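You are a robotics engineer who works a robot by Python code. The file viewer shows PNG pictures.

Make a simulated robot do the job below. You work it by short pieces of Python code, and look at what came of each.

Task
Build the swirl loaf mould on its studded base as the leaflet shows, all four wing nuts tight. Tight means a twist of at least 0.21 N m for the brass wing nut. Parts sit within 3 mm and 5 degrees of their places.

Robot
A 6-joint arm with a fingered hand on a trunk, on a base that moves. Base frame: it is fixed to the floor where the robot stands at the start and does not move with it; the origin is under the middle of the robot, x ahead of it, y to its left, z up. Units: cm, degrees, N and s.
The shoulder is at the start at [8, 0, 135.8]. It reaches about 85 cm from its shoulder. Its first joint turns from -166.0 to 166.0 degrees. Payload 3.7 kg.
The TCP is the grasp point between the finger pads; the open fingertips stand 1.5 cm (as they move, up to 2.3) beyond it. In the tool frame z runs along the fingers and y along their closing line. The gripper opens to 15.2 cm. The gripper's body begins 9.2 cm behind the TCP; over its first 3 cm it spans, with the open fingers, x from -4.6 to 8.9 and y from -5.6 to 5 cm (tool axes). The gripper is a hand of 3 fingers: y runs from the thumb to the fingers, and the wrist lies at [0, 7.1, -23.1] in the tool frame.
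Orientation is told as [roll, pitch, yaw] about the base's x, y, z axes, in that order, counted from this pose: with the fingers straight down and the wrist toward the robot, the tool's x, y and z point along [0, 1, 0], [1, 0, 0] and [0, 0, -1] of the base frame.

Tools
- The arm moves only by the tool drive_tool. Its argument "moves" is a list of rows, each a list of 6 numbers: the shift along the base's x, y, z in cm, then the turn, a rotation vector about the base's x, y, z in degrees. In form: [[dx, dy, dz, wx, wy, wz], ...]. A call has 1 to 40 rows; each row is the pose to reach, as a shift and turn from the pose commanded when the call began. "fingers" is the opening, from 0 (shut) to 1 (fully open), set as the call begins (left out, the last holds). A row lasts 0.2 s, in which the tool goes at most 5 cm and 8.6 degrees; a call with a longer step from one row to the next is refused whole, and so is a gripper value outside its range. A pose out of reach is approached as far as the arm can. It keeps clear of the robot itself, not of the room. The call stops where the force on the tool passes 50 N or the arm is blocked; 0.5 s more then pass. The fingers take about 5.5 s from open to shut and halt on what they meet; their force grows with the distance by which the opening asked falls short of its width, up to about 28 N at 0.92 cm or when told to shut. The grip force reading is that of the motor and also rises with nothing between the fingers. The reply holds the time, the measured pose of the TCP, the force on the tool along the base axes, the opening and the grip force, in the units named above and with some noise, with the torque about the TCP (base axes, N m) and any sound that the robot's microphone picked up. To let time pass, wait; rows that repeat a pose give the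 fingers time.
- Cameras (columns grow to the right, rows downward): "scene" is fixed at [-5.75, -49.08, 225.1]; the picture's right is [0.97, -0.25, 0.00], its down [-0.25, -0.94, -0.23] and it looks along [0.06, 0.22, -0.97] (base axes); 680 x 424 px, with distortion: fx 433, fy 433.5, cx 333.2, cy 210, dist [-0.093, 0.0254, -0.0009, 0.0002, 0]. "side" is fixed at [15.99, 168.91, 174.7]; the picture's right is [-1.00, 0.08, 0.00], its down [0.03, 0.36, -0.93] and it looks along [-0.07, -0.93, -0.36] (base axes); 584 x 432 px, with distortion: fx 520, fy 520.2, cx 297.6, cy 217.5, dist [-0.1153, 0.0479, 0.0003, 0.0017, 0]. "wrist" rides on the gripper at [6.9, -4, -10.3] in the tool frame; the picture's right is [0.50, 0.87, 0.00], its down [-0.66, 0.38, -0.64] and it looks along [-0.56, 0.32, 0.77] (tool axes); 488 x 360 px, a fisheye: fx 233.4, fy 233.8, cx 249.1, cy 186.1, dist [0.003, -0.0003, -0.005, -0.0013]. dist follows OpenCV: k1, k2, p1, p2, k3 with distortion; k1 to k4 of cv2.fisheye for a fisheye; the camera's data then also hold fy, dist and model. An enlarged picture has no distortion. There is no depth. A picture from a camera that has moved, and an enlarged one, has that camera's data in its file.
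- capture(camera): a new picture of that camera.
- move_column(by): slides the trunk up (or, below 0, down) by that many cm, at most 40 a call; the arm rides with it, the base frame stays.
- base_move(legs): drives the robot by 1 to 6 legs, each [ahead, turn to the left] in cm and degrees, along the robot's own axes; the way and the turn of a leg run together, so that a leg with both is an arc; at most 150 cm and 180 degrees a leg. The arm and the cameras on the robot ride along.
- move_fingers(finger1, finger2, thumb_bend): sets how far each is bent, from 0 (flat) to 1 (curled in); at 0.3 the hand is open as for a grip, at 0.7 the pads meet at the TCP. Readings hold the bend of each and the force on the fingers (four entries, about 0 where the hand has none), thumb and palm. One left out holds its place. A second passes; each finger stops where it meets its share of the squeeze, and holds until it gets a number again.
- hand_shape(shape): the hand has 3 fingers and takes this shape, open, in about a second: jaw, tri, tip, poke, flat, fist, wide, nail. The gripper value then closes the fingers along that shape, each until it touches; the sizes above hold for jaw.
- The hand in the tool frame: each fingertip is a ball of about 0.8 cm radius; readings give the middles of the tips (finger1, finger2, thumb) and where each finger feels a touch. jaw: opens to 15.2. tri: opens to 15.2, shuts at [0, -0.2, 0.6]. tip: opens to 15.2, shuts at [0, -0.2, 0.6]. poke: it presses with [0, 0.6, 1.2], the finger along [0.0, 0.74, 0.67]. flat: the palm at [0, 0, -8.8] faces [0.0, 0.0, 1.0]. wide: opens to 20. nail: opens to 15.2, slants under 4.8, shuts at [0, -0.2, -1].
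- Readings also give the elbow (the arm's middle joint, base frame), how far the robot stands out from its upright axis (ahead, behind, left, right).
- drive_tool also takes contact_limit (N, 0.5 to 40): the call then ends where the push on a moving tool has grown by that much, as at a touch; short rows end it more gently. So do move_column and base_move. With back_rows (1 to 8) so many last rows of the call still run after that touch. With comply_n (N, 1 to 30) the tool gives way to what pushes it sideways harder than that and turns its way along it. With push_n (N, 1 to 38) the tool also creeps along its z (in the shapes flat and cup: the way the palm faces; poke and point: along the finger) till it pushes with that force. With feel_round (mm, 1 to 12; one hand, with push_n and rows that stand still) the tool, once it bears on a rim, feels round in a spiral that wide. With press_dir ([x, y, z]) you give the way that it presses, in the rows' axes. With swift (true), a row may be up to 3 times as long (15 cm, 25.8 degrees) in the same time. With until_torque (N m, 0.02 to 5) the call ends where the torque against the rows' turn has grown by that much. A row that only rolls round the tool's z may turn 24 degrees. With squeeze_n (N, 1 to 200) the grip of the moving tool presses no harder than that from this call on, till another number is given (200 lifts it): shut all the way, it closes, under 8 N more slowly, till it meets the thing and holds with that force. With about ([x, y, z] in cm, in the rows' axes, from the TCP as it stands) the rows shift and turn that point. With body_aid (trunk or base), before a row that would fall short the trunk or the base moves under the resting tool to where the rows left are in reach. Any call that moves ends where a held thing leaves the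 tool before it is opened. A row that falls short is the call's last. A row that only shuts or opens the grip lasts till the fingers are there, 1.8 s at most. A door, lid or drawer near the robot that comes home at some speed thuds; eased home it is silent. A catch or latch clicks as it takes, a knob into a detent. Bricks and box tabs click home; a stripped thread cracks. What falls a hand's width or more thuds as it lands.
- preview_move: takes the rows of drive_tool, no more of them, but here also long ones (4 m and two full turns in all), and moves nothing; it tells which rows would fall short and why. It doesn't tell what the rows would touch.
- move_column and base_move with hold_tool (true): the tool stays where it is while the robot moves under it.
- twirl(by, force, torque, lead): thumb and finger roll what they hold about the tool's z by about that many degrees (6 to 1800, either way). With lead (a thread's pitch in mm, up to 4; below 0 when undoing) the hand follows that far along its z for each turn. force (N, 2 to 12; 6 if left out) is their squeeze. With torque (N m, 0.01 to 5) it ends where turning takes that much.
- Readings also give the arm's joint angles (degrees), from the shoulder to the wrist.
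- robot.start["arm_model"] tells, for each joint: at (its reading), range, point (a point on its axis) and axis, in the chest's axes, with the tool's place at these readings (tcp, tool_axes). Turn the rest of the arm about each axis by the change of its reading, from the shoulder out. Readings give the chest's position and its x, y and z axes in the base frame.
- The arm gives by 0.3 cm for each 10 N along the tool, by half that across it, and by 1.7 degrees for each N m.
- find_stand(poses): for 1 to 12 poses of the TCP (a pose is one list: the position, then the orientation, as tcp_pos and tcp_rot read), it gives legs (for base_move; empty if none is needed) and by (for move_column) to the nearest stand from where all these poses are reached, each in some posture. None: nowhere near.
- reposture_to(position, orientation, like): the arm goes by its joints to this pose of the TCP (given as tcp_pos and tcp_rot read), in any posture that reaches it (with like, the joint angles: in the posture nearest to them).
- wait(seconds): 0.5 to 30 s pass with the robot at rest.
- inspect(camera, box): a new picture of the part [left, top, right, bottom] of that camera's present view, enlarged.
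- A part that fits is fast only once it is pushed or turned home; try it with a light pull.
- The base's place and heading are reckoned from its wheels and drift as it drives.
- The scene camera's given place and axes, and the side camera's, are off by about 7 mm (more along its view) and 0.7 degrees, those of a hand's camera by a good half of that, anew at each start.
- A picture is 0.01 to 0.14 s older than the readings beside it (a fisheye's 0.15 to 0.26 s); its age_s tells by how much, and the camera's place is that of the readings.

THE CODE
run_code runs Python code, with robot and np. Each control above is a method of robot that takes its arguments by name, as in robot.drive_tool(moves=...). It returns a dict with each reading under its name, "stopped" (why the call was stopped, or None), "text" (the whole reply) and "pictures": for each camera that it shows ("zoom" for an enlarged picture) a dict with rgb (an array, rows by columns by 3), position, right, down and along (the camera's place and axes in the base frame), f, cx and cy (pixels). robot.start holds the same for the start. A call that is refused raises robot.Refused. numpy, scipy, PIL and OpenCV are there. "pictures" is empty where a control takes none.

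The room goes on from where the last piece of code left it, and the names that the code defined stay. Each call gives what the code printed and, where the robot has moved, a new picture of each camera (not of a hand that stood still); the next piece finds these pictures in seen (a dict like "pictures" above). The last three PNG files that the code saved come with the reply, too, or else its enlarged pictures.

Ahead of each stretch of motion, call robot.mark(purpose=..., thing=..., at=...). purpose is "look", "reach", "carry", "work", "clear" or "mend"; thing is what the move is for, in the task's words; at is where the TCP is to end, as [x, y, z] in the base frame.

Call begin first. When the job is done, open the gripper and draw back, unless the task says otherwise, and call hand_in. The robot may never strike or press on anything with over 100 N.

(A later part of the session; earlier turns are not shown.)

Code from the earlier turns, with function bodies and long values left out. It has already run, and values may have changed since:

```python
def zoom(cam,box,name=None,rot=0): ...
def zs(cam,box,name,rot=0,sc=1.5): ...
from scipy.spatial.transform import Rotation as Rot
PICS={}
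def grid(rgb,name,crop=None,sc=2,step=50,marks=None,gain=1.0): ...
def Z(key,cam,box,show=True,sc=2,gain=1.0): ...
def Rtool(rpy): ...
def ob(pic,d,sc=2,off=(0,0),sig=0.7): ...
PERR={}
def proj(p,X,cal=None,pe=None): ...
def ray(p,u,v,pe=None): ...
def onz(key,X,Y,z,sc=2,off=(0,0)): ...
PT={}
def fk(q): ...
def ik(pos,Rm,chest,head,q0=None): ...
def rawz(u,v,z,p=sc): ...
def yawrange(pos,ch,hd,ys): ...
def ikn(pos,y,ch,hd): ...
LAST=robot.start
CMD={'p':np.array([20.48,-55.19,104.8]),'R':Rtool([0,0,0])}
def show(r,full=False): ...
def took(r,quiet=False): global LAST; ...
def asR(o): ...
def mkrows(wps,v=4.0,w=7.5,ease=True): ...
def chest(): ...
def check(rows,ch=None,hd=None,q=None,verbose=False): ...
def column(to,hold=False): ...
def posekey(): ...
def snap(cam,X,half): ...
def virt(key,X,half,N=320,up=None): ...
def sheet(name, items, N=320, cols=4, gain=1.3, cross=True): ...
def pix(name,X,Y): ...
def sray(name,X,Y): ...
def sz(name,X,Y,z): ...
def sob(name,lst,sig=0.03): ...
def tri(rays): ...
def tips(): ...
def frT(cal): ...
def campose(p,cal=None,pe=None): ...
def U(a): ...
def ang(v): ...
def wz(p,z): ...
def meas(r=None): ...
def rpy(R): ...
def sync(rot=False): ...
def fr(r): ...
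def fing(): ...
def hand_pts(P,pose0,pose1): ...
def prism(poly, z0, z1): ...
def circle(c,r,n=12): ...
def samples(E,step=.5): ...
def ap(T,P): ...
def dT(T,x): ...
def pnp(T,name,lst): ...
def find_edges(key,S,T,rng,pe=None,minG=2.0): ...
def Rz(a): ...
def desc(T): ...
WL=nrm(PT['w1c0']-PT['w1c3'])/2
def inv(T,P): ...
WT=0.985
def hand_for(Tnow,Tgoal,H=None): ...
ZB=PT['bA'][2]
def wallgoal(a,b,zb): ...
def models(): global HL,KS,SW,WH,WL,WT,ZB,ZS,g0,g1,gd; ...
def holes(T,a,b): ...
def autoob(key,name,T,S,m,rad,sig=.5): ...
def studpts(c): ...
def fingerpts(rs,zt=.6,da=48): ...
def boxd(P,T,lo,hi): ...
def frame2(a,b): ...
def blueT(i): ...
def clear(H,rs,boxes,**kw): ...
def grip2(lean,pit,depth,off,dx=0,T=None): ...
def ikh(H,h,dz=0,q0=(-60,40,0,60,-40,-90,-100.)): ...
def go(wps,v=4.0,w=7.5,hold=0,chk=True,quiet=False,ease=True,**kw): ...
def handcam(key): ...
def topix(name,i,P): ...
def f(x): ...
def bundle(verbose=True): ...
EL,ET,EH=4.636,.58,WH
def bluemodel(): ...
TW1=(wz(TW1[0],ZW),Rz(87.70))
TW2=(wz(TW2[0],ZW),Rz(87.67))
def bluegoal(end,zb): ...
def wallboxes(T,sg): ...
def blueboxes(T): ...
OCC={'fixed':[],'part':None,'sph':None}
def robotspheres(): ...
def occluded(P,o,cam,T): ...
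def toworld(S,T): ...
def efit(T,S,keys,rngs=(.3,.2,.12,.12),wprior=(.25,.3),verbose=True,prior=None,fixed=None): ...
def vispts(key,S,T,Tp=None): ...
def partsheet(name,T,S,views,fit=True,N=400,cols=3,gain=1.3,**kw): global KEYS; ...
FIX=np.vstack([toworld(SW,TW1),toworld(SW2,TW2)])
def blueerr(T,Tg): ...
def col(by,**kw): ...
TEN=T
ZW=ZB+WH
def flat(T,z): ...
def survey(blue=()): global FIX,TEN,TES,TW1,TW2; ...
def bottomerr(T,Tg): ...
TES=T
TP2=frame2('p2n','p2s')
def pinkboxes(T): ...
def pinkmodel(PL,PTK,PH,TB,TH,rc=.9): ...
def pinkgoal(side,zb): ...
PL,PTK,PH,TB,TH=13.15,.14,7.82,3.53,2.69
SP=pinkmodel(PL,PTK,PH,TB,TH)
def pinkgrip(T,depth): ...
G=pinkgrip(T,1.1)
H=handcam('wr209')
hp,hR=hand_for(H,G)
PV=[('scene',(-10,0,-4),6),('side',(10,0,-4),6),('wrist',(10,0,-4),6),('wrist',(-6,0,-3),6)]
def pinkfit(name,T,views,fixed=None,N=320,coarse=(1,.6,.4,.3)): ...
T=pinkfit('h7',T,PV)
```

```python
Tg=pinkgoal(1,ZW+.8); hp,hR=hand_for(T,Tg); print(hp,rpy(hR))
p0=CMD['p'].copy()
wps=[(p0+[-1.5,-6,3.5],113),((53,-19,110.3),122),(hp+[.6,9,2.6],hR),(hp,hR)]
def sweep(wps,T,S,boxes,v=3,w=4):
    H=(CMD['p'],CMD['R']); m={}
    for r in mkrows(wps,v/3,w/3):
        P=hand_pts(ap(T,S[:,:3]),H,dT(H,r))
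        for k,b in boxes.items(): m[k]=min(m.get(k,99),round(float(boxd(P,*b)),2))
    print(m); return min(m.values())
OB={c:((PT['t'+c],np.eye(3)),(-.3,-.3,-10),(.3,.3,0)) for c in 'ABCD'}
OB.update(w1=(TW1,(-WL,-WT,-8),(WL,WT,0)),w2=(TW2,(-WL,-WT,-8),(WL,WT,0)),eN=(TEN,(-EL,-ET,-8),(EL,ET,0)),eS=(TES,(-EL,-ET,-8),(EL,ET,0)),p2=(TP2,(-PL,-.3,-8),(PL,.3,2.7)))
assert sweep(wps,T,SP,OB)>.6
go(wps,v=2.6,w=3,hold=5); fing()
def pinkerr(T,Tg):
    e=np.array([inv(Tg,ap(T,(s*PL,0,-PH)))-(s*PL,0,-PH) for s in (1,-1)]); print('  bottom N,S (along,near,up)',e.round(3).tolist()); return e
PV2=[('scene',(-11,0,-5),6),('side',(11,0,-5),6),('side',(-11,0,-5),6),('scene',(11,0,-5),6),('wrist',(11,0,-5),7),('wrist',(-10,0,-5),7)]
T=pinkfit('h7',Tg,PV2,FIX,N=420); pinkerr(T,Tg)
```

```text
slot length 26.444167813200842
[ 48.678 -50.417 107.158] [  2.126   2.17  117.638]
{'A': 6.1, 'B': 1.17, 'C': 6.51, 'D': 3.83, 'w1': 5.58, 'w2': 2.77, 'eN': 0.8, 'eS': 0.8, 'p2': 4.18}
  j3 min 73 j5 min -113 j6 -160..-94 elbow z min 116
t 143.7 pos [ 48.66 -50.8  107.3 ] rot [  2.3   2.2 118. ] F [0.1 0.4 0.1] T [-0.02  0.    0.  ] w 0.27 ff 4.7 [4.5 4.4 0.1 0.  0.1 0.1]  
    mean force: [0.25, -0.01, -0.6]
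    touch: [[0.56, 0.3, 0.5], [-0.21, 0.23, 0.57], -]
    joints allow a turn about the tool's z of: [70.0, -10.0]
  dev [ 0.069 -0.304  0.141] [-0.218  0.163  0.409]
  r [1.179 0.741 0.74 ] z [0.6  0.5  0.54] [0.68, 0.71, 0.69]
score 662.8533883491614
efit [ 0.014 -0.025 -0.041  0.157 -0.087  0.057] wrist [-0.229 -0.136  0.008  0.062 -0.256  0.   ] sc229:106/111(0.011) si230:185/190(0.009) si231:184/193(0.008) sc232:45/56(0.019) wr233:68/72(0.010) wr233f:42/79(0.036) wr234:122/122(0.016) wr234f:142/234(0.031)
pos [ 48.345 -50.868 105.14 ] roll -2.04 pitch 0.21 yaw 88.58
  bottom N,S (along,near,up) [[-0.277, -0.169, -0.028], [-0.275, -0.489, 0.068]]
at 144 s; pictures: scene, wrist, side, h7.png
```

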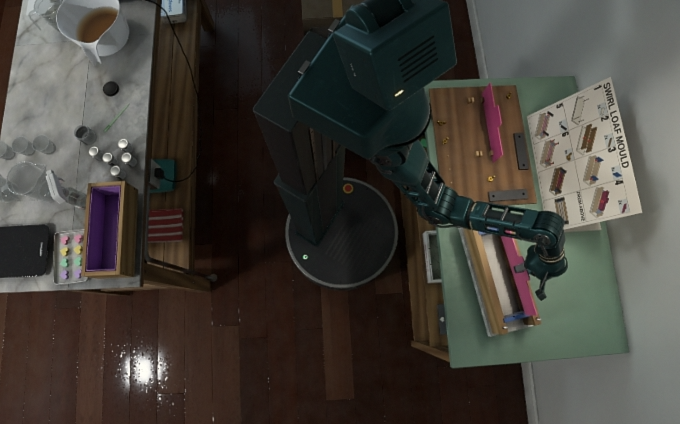

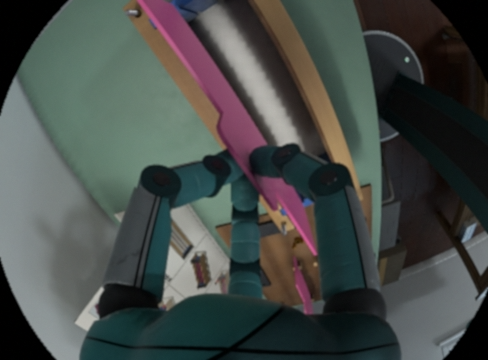

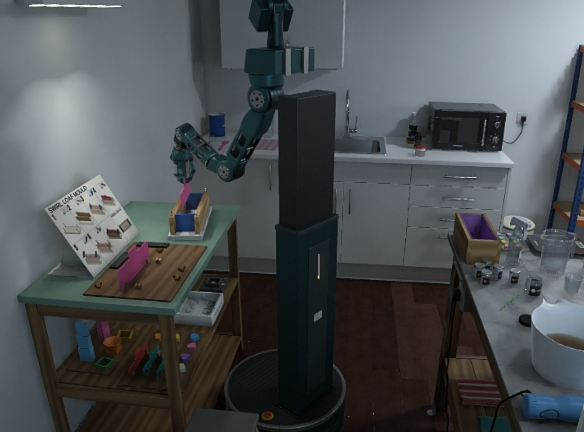

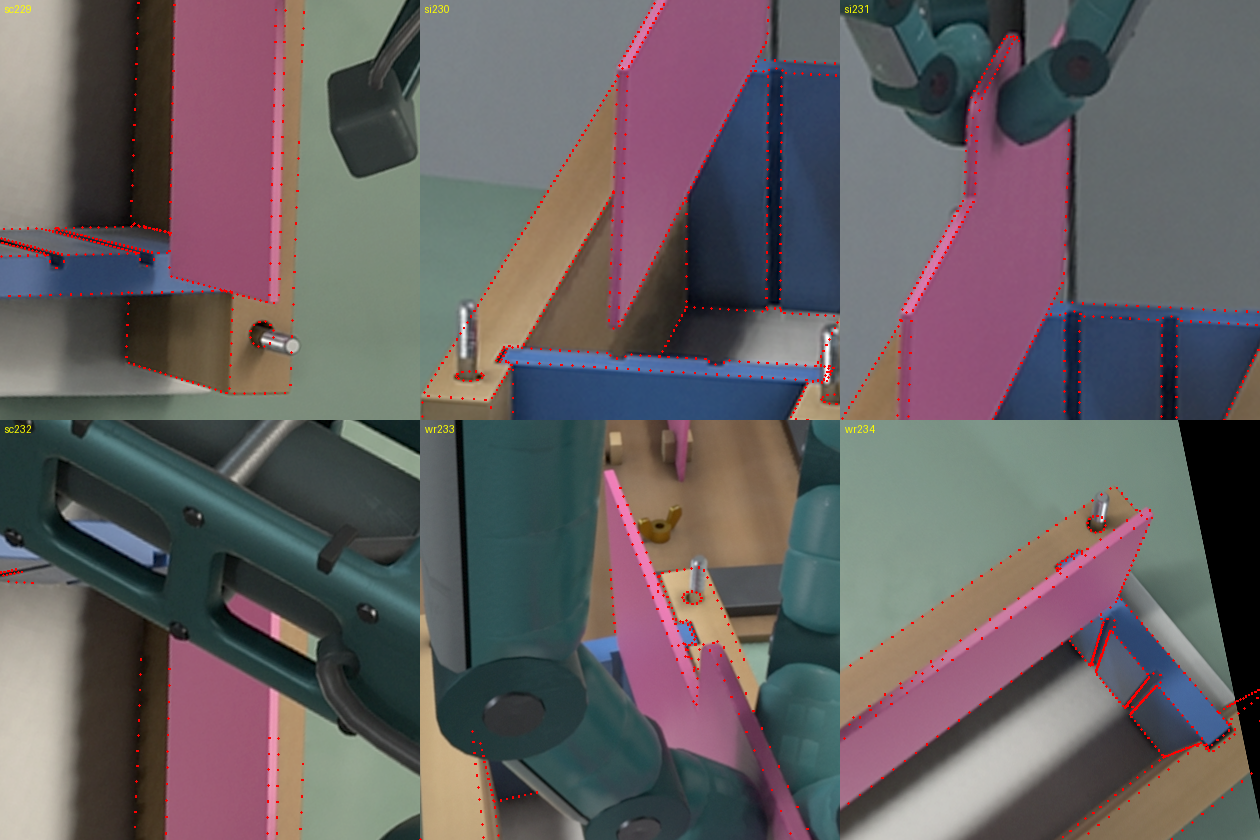

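```python
Tg=pinkgoal(1,ZW+.3); hp,hR=hand_for(T,Tg)
go([(hp,hR)],v=.3,w=.7,hold=4); fing()
T=pinkfit('h7',Tg,PV2,FIX,N=420); pinkerr(T,Tg)
```

```text
slot length 26.444167813200842
  j3 min 98 j5 min -87 j6 -160..-159 elbow z min 118
t 145.4 pos [ 48.77 -50.38 106.7 ] rot [  3.8   1.  117.3] F [-0.2  0.5 -0.2] T [ 0.02 -0.04  0.  ] w 0.27 ff 4.8 [4.3 4.4 0.1 0.  0.1 0. ]  
    mean force: [-0.02, -0.06, -0.65]
    touch: [[0.54, 0.23, 0.51], [-0.23, 0.21, 0.53], -]
    joints allow a turn about the tool's z of: [70.0, -10.0]
  dev [ 0.112 -0.195  0.11 ] [-0.013 -0.043  0.291]
  r [1.179 0.741 0.74 ] z [0.6  0.5  0.54] [0.68, 0.71, 0.69]
score 657.7952598932665
efit [ 0.    -0.    -0.     0.001 -0.     0.   ] wrist [ 0.046 -0.051  0.085 -0.03   0.094  0.057] sc235:107/109(0.007) si236:187/195(0.008) si237:187/195(0.006) sc238:44/58(0.010) wr239:73/74(0.012) wr239f:103/119(0.012) wr240:119/121(0.014) wr240f:352/380(0.012)
pos [ 48.327 -50.5   104.665] roll -0.50 pitch -0.11 yaw 87.63
  bottom N,S (along,near,up) [[0.131, -0.145, 0.066], [0.132, -0.028, 0.014]]
at 145 s; pictures: scene, wrist, side, h7.png
```

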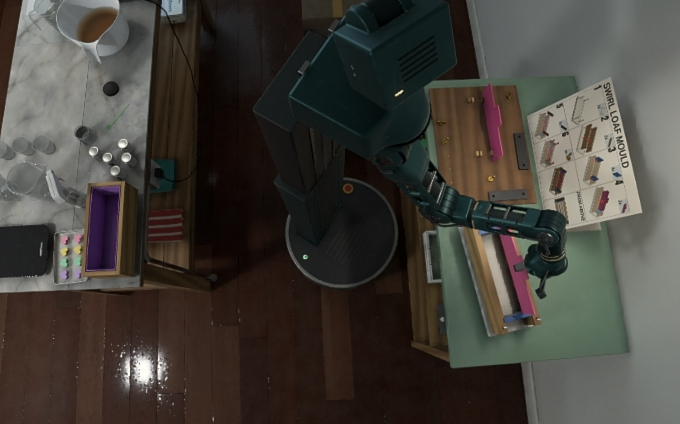

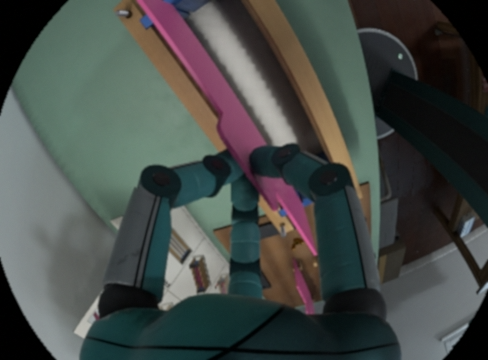

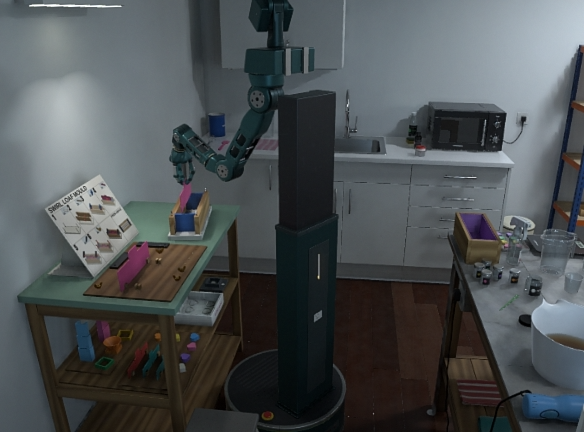

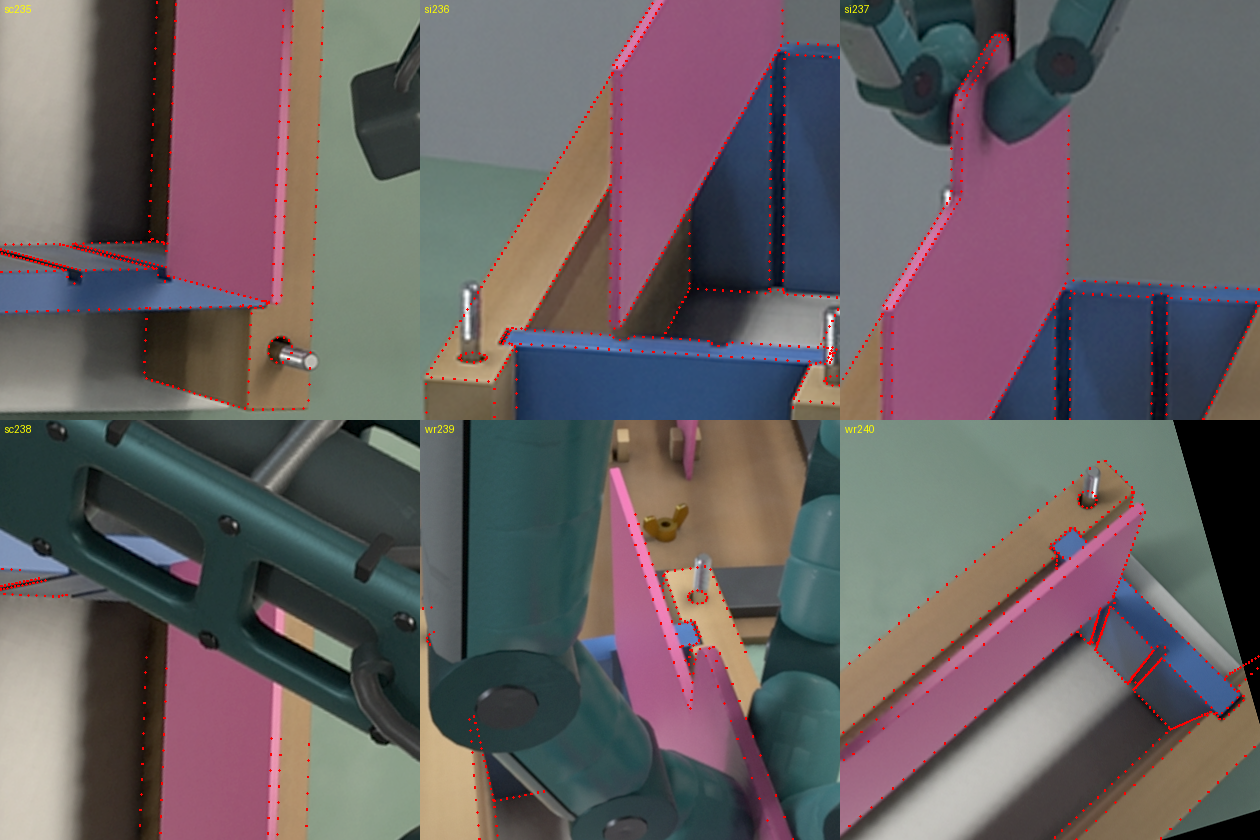

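```python
def nudge(T,Tg,e,L,dz,gain=1.0):
    m=e.mean(0); yaw=-np.degrees((e[0,1]-e[1,1])/(2*L))*gain
    d=Tg[1]@np.array([-m[0],-m[1],0])*gain+[0,0,dz]
    return hand_for(T,(T[0]+d,Rz(yaw)@T[1])),(T[0]+d,Rz(yaw)@T[1])
e=pinkerr(T,Tg); (hp,hR),Tn=nudge(T,Tg,e,PL,-.12,.9)
go([(hp,hR)],v=.3,w=.7,hold=4)
T=pinkfit('h7',Tn,PV2,FIX,N=210); e=pinkerr(T,Tg)
```

```text
bottom N,S (along,near,up) [[0.131, -0.145, 0.066], [0.132, -0.028, 0.014]]
  j3 min 98 j5 min -87 j6 -160..-160 elbow z min 118
t 146.5 pos [ 48.72 -50.5  106.42] rot [  3.8   1.1 117.8] F [-0.1  0.3 -0.7] T [ 0.01 -0.01  0.01] w 0.27 ff 4.7 [4.3 4.4 0.1 0.1 0.  0. ]  
    mean force: [-0.13, 0.13, -0.61]
    touch: [[0.53, 0.29, 0.47], [-0.25, 0.27, 0.45], -]
    joints allow a turn about the tool's z of: [70.0, -10.0]
  dev [ 0.108 -0.164  0.006] [-0.07  -0.062  0.565]
score 654.3184008944179
efit [ 0. -0. -0.  0.  0.  0.] wrist [ 0.004 -0.031  0.102 -0.107  0.083  0.004] sc241:108/111(0.008) si242:185/195(0.008) si243:186/198(0.007) sc244:44/57(0.008) wr245:71/72(0.008) wr245f:107/120(0.012) wr246:121/121(0.014) wr246f:350/378(0.011)
pos [ 48.213 -50.58  104.54 ] roll -0.54 pitch -0.05 yaw 88.15
  bottom N,S (along,near,up) [[0.04, 0.079, -0.073], [0.04, -0.042, -0.096]]
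at 147 s; pictures: scene, wrist, side, h7.png
```

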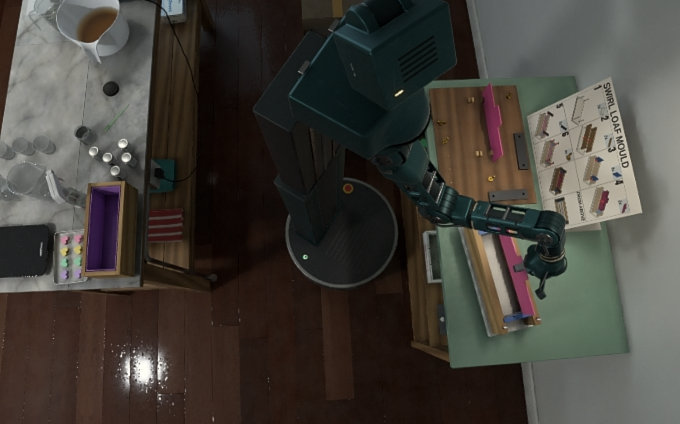

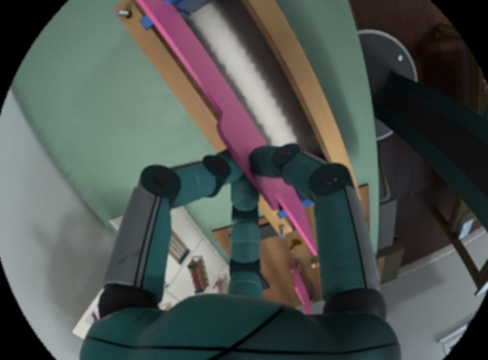

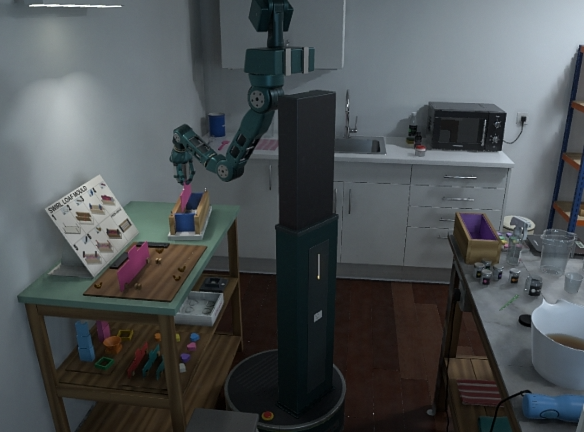

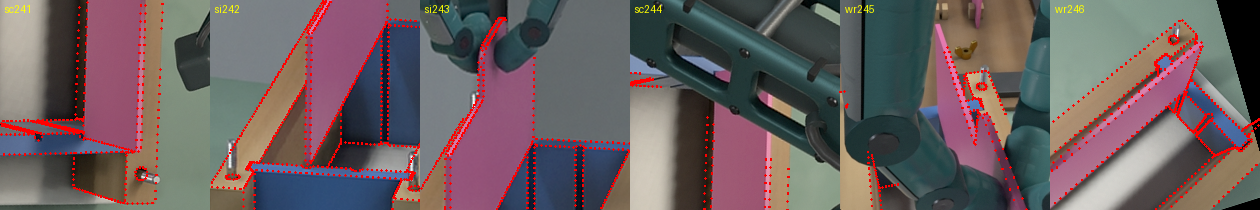

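```python
go([(CMD['p']+[.03,-.02,-.1],None)],hold=0)
col(-.6,contact_limit=2)
T=pinkfit('h7',(T[0]-[0,0,.7],T[1]),PV2,FIX,N=420); e=pinkerr(T,pinkgoal(1,ZW))
```

```text
j3 min 98 j5 min -86 j6 -160..-160 elbow z min 118
t 146.9 pos [ 48.73 -50.51 106.41] rot [  3.8   1.1 117.8] F [-0.7 -0.1 -0.5] T [-0.01  0.   -0.03] w 0.27 ff 4.2 [4.5 4.5 0.1 0.  0.  0. ]  
    touch: [[0.5, 0.27, 0.48], [-0.21, 0.29, 0.56], -]
    joints allow a turn about the tool's z of: [70.0, -10.0]
  dev [ 0.083 -0.147  0.101] [-0.068 -0.062  0.565]
t 147.9 pos [ 48.73 -50.46 105.9 ] rot [  3.8   1.1 117.8] F [-0.5  0.7 -1. ] T [0.01 0.01 0.01] w 0.27 ff 4.3 [4.5 4.6 0.  0.1 0.1 0. ]  
    touch: [[0.5, 0.34, 0.44], [-0.24, 0.32, 0.5], -]
score 669.364130351778
efit [-0.     0.001  0.    -0.002  0.    -0.   ] wrist [-0.113  0.084  0.13  -0.026  0.164 -0.07 ] sc247:108/112(0.006) si248:181/192(0.005) si249:181/191(0.009) sc250:45/57(0.010) wr251:81/81(0.012) wr251f:106/123(0.011) wr252:120/123(0.012) wr252f:342/376(0.013)
pos [ 48.243 -50.609 103.925] roll -0.36 pitch -0.18 yaw 88.08
slot length 26.444167813200842
  bottom N,S (along,near,up) [[0.029, 0.056, -0.359], [0.03, -0.032, -0.441]]
at 148 s; pictures: scene, wrist, side, h7.png
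```

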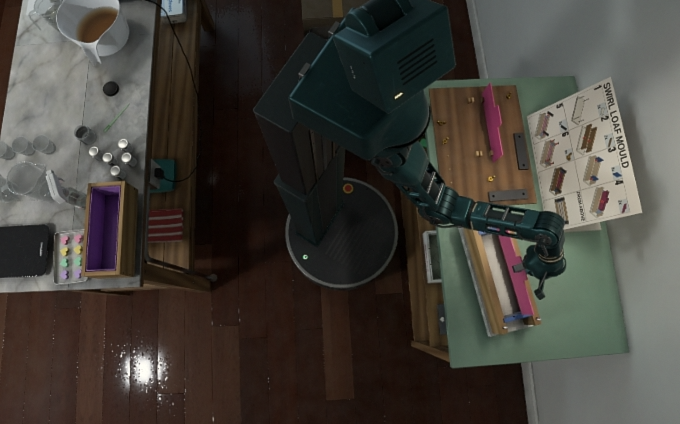

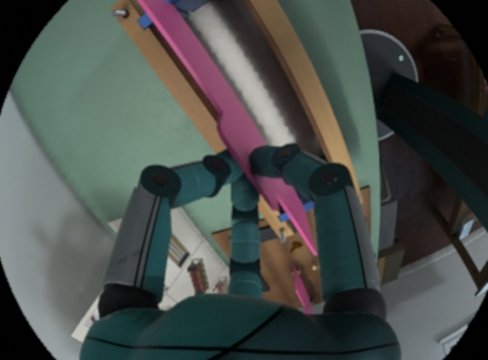

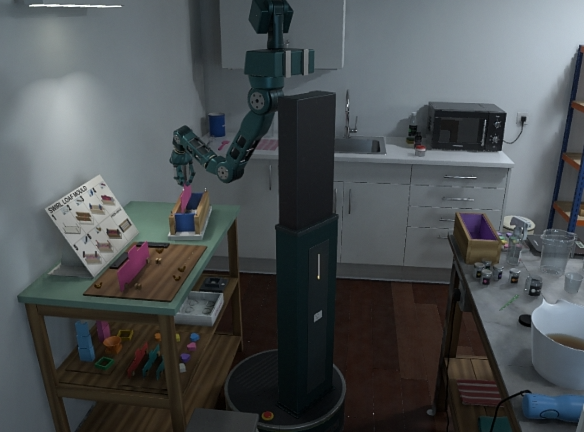

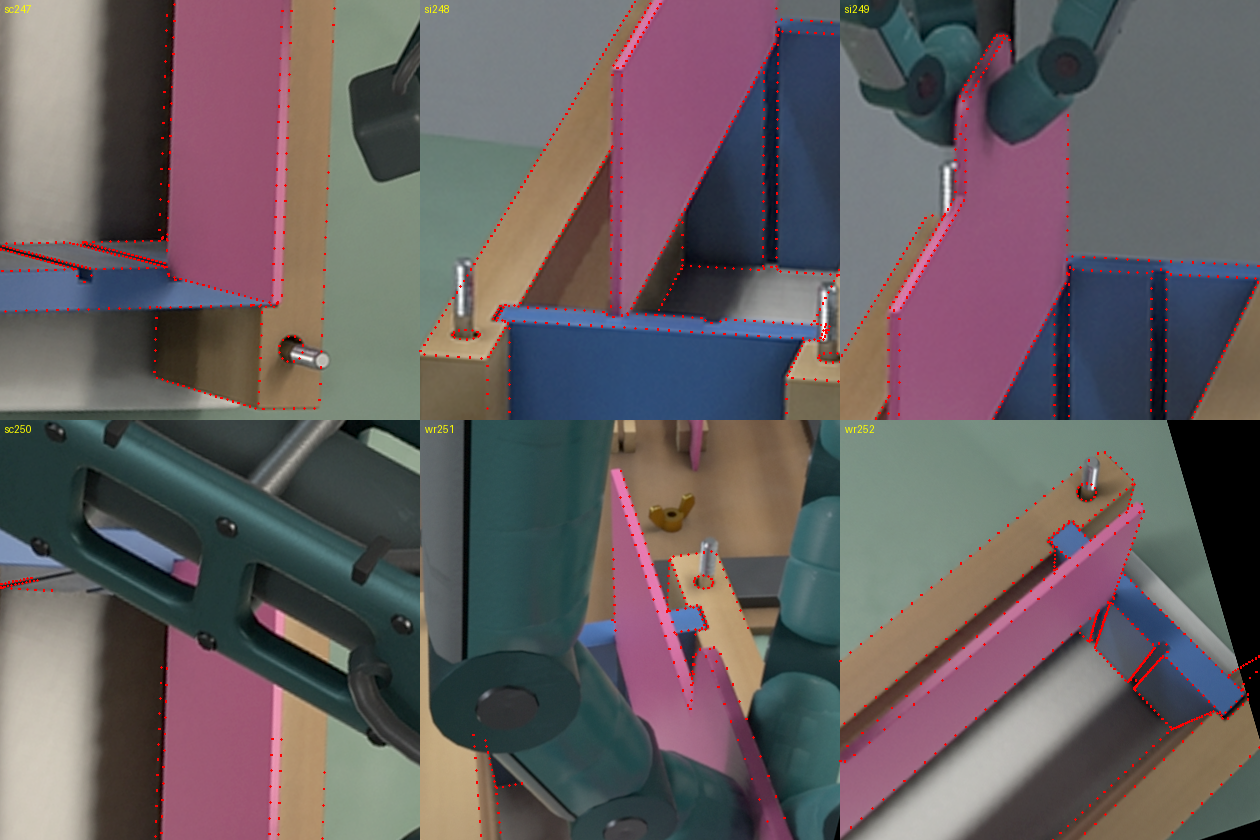

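```python
z0=meas()[0][2]; col(-(T[0][2]-PH-ZB)-.05,contact_limit=2.5); fing()
PV3=[('scene',(-11,0,0),6),('side',(0,0,0),7),('wrist',(0,0,1),5),('scene',(11,0,0),6),('wrist',(11,0,0),6),('wrist',(-8,0,-1),6)]
T=pinkfit('h7',(T[0]+[0,0,meas()[0][2]-z0],Tg[1]),PV3,FIX,N=420); e=pinkerr(T,pinkgoal(1,ZB))
```

```text
t 153.6 pos [ 48.5  -50.63  98.31] rot [  3.8   1.1 117.8] F [ 0.  -0.1  0.8] T [0.   0.   0.01] w 0.26 ff 4.6 [4.7 5.  0.  0.  0.  0. ] STOP the force on the tool changed by as much as was asked; the commanded pose is now the measured one
    touch: [[0.48, 0.29, 0.51], [-0.24, 0.33, 0.46], -]
    stopped: the force on the tool changed by as much as was asked; the commanded pose is now the measured one
  r [1.179 0.741 0.74 ] z [0.6  0.5  0.54] [0.68, 0.71, 0.69]
score 514.4510136660521
efit [ 0.  0.  0. -0.  0. -0.] wrist [-0.05  -0.037  0.196 -0.03   0.077 -0.067] sc253:93/95(0.012) si254:108/112(0.006) wr255:125/129(0.009) wr255f:104/110(0.006) sc256:52/52(0.010) wr257:63/64(0.007) wr257f:155/160(0.008) wr258:113/115(0.008) wr258f:303/329(0.014)
pos [ 48.199 -50.669  96.384] roll -0.75 pitch -0.04 yaw 87.96
slot length 26.444167813200842
  bottom N,S (along,near,up) [[-0.052, 0.019, 0.122], [-0.052, -0.017, 0.103]]
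at 154 s; pictures: scene, wrist, side, h7.png
```

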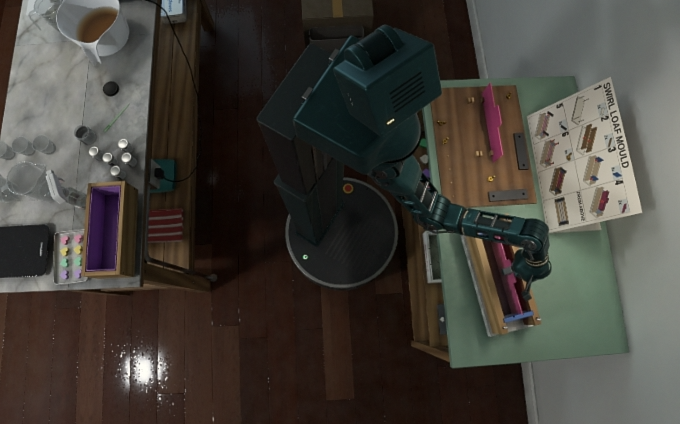

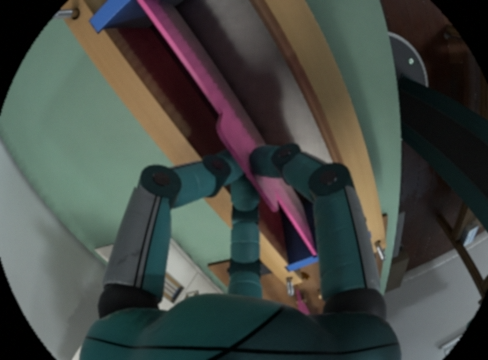

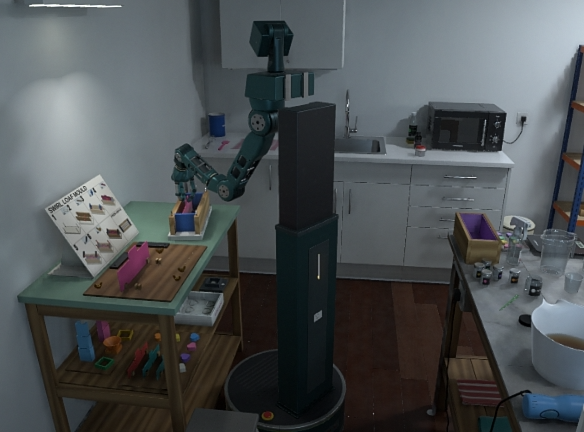

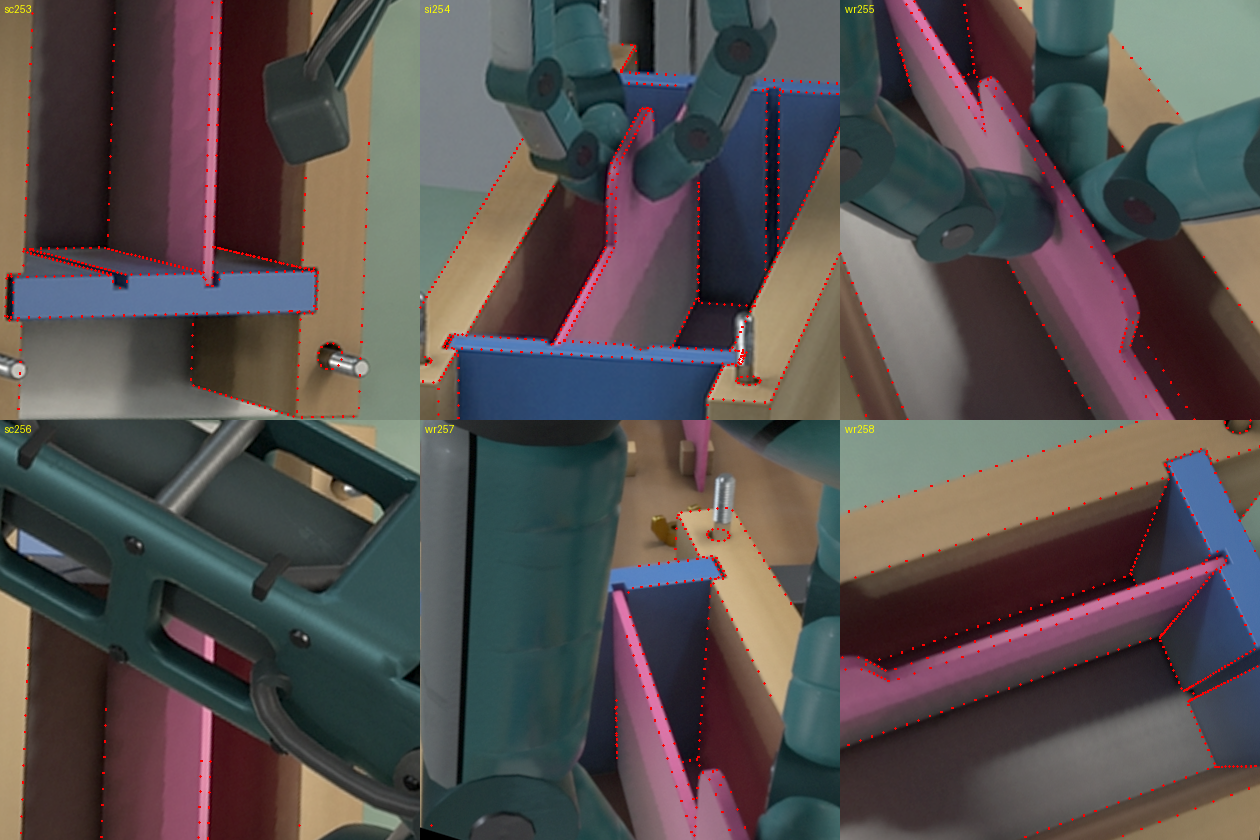

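```python
TPF=T
robot.mark(purpose='clear',thing='first pink divider',at=(CMD['p']+[0,0,4]).tolist())
sync(True)
go([(CMD['p'],None)],fingers=fr(2.0),hold=1); fing()
col(3)
TP2=(TP2[0],TP2[1]@Rot.from_euler('x',1.5,degrees=True).as_matrix()); G=pinkgrip(TP2,.85)
robot.mark(purpose='reach',thing='second pink divider',at=G[0].tolist())
p0=CMD['p'].copy()
go([(p0+[1,3,1.8],None),((57,-26,103),117),(G[0]+[-.5,-4,4],112),(G[0]+[0,0,2.6],G[1])],hold=4); fing()
survey('NS'); OCC['part']=pinkboxes
TPF=partsheet('h6',TPF,SP,[('scene',(-11,0,0),6),('scene',(11,0,0),6),('side',(0,0,0),7)],rngs=(.2,.12,.08)); pinkerr(TPF,pinkgoal(1,ZB))
FIX=np.vstack([FIX,toworld(SP,TPF)]); OCC['fixed']+=pinkboxes(TPF)
T=pinkfit('h7',TP2,PV+[('wrist',(0,0,0),6)],N=256)
```

```text
t 154.9 pos [ 48.5  -50.63  98.28] rot [  3.8   1.1 117.8] F [ 0.8  0.6 -0.3] T [0.04 0.02 0.  ] w 2.43 ff 0.1 [0.1 0.  0.  0.  0.  0.1]  
    mean force: [0.09, -0.16, 0.59]
    joints allow a turn about the tool's z of: [70.0, -10.0]
  dev [-0.034  0.027 -0.086] [ 0.06   0.083 -0.   ]
  r [1.959 1.964 1.99 ] z [0.62 0.63 0.59] [0.64, 0.64, 0.63]
t 155.7 pos [ 48.64 -50.51 101.29] rot [  3.8   1.1 117.8] F [ 0.3 -0.1  0.3] T [0.02 0.01 0.02] w 2.47 ff 0.2 [0.  0.  0.1 0.  0.  0.1]  
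  j3 min 56 j5 min -106 j6 -160..-92 elbow z min 112
t 159.4 pos [62.49 -1.66 99.42] rot [  0.2  -0.4 108.8] F [-0.4  0.2 -0.2] T [0.03 0.02 0.  ] w 2.46 ff 0.0 [0.  0.1 0.  0.  0.  0. ]  
    mean force: [-0.02, -0.08, -0.12]
    joints allow a turn about the tool's z of: [40.0, -80.0]
  dev [ 0.076  0.048 -0.159] [0.258 0.287 0.147]
  r [1.959 1.964 1.99 ] z [0.62 0.63 0.59] [0.64, 0.64, 0.63]
efit [-0.003 -0.    -0.    -0.    -0.    -0.001] wrist [0. 0. 0. 0. 0. 0.] sc259:147/154(0.008) sc260:133/135(0.008)
efit [-0.005  0.001  0.     0.    -0.    -0.011] wrist [0. 0. 0. 0. 0. 0.] sc259:126/136(0.009) sc260:138/150(0.007)
  hole-stud N [ -0.111  -0.08  -10.196] S [ -0.1    -0.08  -10.196]
  hole-stud N [ -0.072   0.105 -10.197] S [  0.007   0.101 -10.202]
efit [-0.041  0.004 -0.    -0.     0.    -0.072] wrist [0. 0. 0. 0. 0. 0.] sc260:173/194(0.009)
pos [ 47.337 -37.163  96.505] roll -0.00 pitch 0.00 yaw -1.15
efit [-0.016 -0.004 -0.     0.     0.     0.038] wrist [0. 0. 0. 0. 0. 0.] sc259:184/201(0.008)
pos [ 46.379 -64.012  96.505] roll -0.00 pitch -0.00 yaw 178.80
efit [ 0.001 -0.021 -0.062  0.003 -0.141 -0.036] wrist [0. 0. 0. 0. 0. 0.] sc261:94/94(0.008) sc262:93/94(0.008) si263:142/147(0.010)
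pos [ 48.2   -50.69   96.323] roll -0.89 pitch -0.05 yaw 87.93
slot length 26.44766853041436
  bottom N,S (along,near,up) [[-0.07, -0.052, 0.062], [-0.07, -0.046, 0.039]]
score 627.9617969487092
efit [-0. -0.  0.  0.  0.  0.] wrist [-0.022  0.003  0.013 -0.013 -0.178 -0.107] sc264:140/146(0.013) si265:204/225(0.012) wr266:86/89(0.008) wr267:117/119(0.002) wr268:148/152(0.006)
pos [62.147 -1.679 94.572] roll 1.88 pitch -0.02 yaw 78.61
at 159 s; pictures: scene, wrist, side, sv.png, h6.png, h7.png
```

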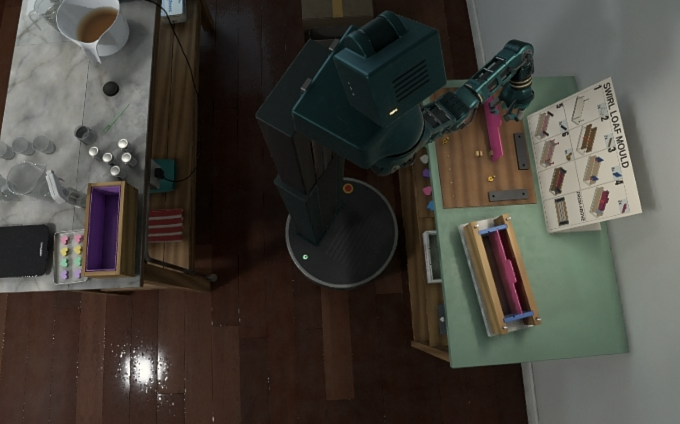

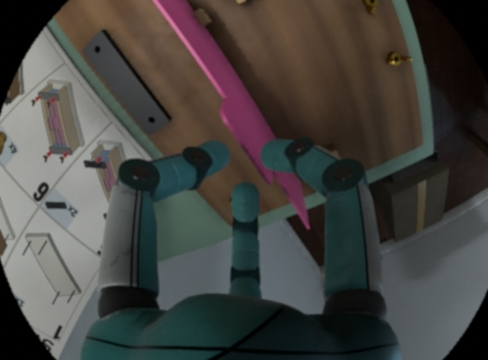

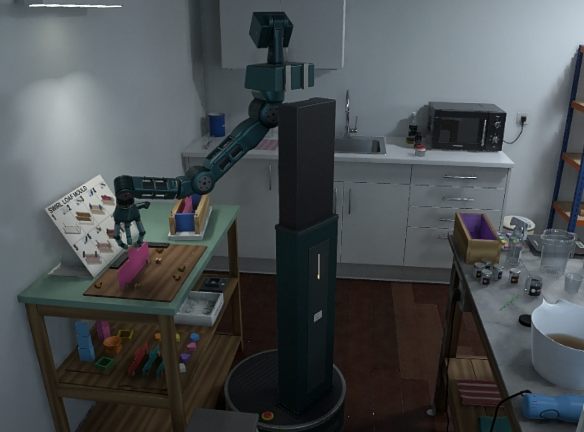

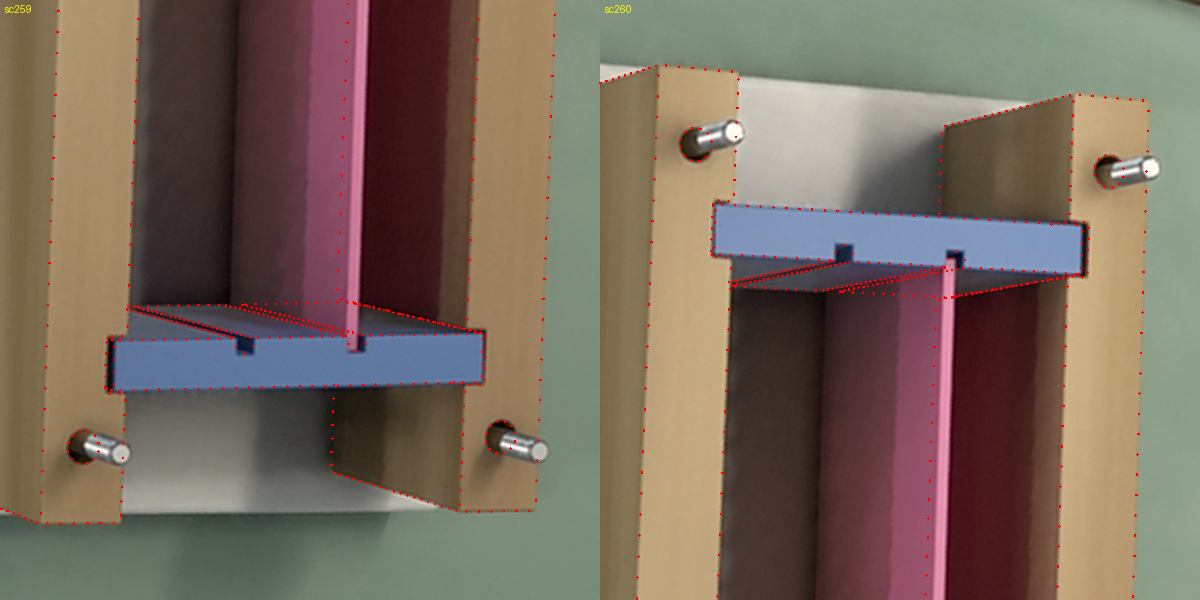

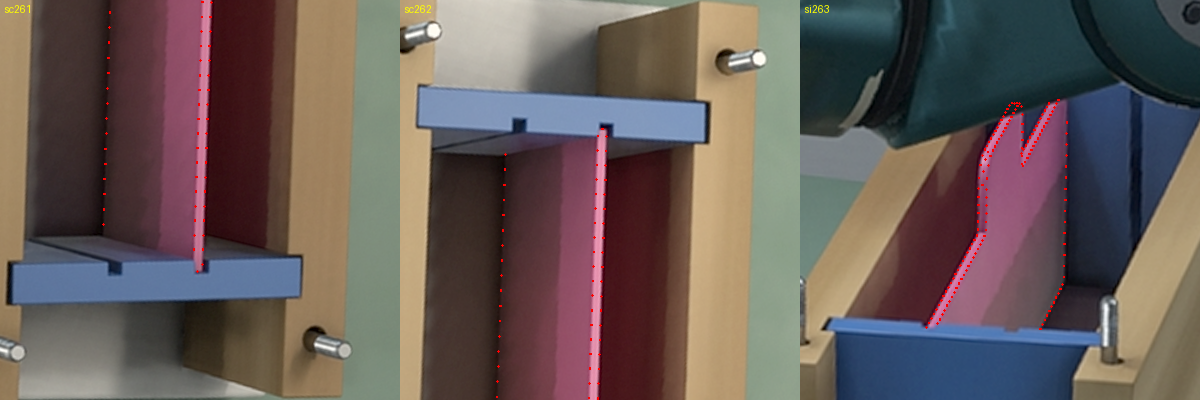

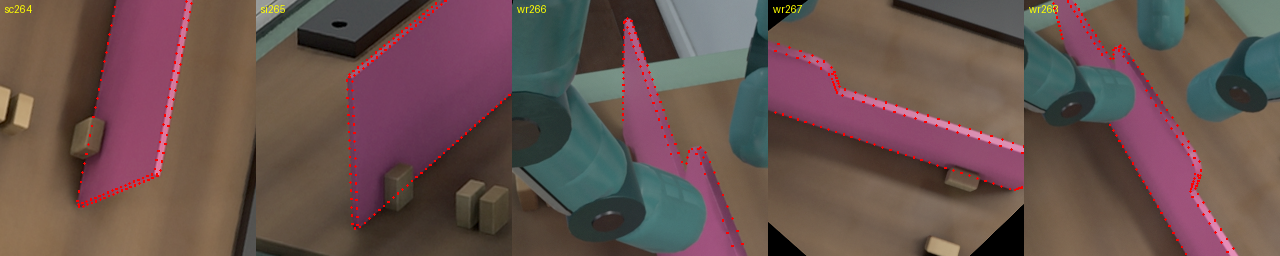

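```python
G=pinkgrip(T,.75); H=handcam('wr268'); hp,hR=hand_for(H,G)
go([(hp,hR)],v=1.2,hold=2); print(meas()[0]-G[0])
took(robot.move_fingers(finger1=0.84,finger2=0.692,thumb_bend=0.687)); fing()
T=pinkfit('h6',T,PV)
if LAST['finger forces'][0]>3.5 and abs(Rot.from_matrix(T[1]).as_euler('xyz',degrees=True)[0])<4:
    robot.mark(purpose='carry',thing='second pink divider',at=[45.8,-50.6,98.8])
    col(147.55-LAST['chest position'][2]); fing()
    T=pinkfit('h7',(T[0]+[0,0,meas()[0][2]-G[0][2]],T[1]),PV)
```

```text
j3 min 52 j5 min -103 j6 -90..-89 elbow z min 120
t 160.3 pos [62.5  -1.93 97.21] rot [ -0.3   0.  108.3] F [-0.1 -0.2 -0.1] T [0.02 0.06 0.05] w 2.46 ff 0.0 [0. 0. 0. 0. 0. 0.]  
    mean force: [-0.37, 0.22, -0.42]
    joints allow a turn about the tool's z of: [30.0, -80.0]
  dev [ 0.067 -0.076 -0.004] [ 0.194 -0.155 -0.255]
[ 0.014 -0.168  0.084]
t 161.6 pos [62.55 -1.9  97.22] rot [ -0.3   0.  108.3] F [-0.1  0.4  0.2] T [-0.01  0.02  0.01] w 0.4 ff 4.7 [4.6 1.1 0.1 0.  3.8 0.1]  
    mean force: [-0.14, -0.04, -0.13]
    touch: [[0.32, 0.21, 0.11], [-0.45, 1.01, 0.71], [0.57, -0.81, 0.72]]
  r [0.916 1.292 1.11 ] z [0.24 0.67 0.71] [0.71, 0.67, 0.69]
score 424.20137906025366
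efit [-0.     0.     0.     0.001 -0.001  0.001] wrist [-0.137  0.074 -0.034 -0.082 -0.165 -0.076] sc269:118/122(0.011) si270:178/199(0.013) wr271:39/44(0.007) wr272:119/123(0.003)
pos [62.242 -1.636 94.57 ] roll 2.99 pitch -0.03 yaw 78.58
t 162.8 pos [ 62.42  -1.7  102.56] rot [ -0.2   0.  108.3] F [ 0.6  0.3 -0.9] T [ 0.02 -0.01 -0.02] w 0.29 ff 5.5 [5.  2.2 0.  0.  3.1 0.1]  
    touch: [[0.26, 0.21, 0.24], [-0.36, 0.89, 0.52], [0.42, -0.73, 0.41]]
  r [0.964 1.141 1.   ] z [0.09 0.7  0.61] [0.71, 0.68, 0.68]
score 401.9636075266067
efit [ 0.    -0.    -0.     0.003  0.001  0.   ] wrist [ 0.007  0.061  0.09   0.046  0.064 -0.224] sc273:96/127(0.021) si274:203/220(0.012) wr275:46/49(0.015) wr276:106/110(0.007)
pos [ 61.839  -1.583 100.067] roll 12.33 pitch 1.27 yaw 76.27
at 163 s; pictures: scene, wrist, side, h6.png, h7.png
```

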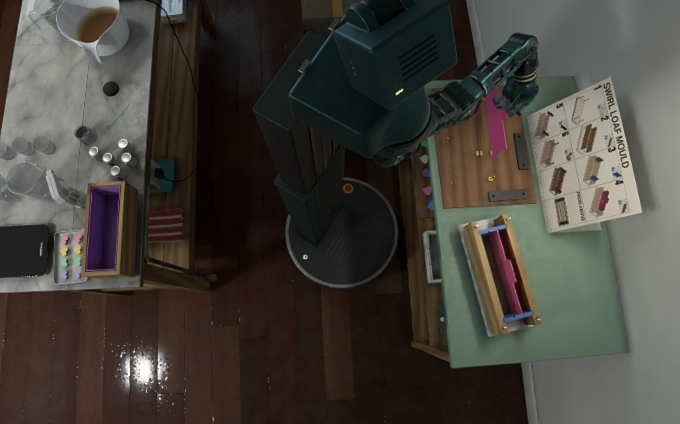

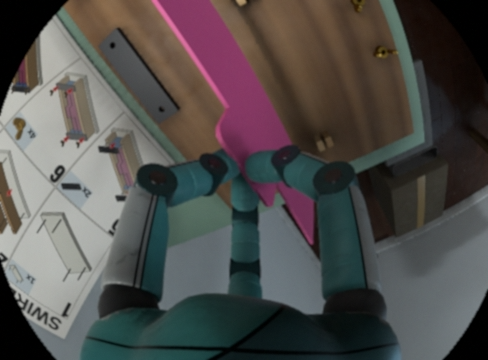

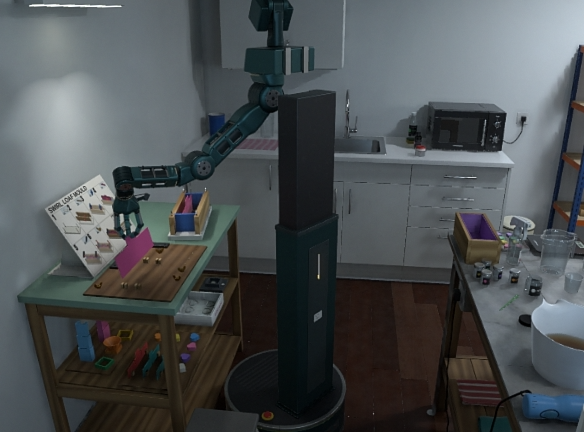

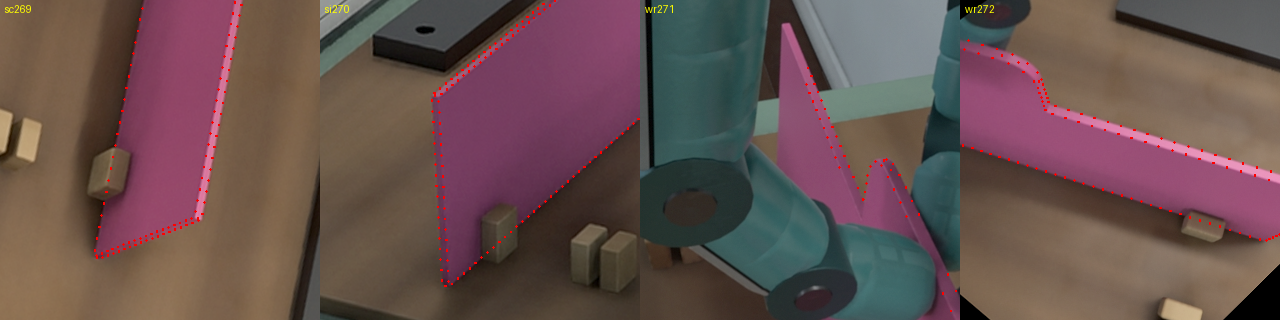

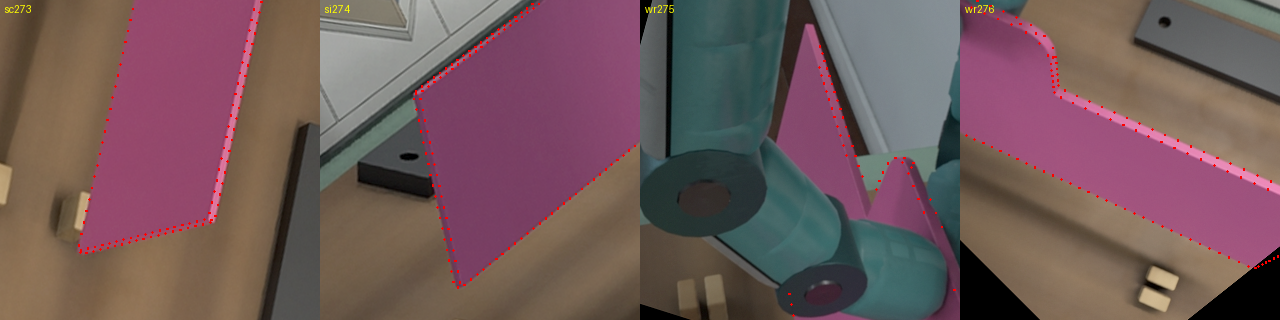

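```python
took(robot.move_fingers(finger2=0.716,thumb_bend=0.706)); fing()
T=pinkfit('h7',(T[0]+[.1,0,0],T[1]@Rot.from_euler('x',-4,degrees=True).as_matrix()),PV)
```

```text
t 163.6 pos [ 62.4   -1.67 102.57] rot [ -0.2   0.  108.3] F [ 0.7  0.1 -0.9] T [-0.04  0.02  0.01] w 0.18 ff 7.8 [6.6 3.9 0.1 0.1 4.6 0.1]  
    mean force: [-0.12, -0.01, -0.45]
    touch: [[0.41, 0.15, 0.33], [-0.24, 0.59, 0.48], [0.42, -0.41, 0.52]]
  r [0.979 0.963 0.812] z [0.18 0.65 0.67] [0.71, 0.7, 0.7]
score 397.6937306613171
efit [0.    0.    0.    0.004 0.003 0.001] wrist [ 0.076  0.095 -0.061 -0.084 -0.14   0.193] sc277:110/112(0.014) si278:201/224(0.015) wr279:46/57(0.021) wr280:102/109(0.010)
pos [ 61.797  -1.432 100.093] roll 11.86 pitch -2.28 yaw 76.19
at 164 s; pictures: scene, wrist, side, h7.png
```

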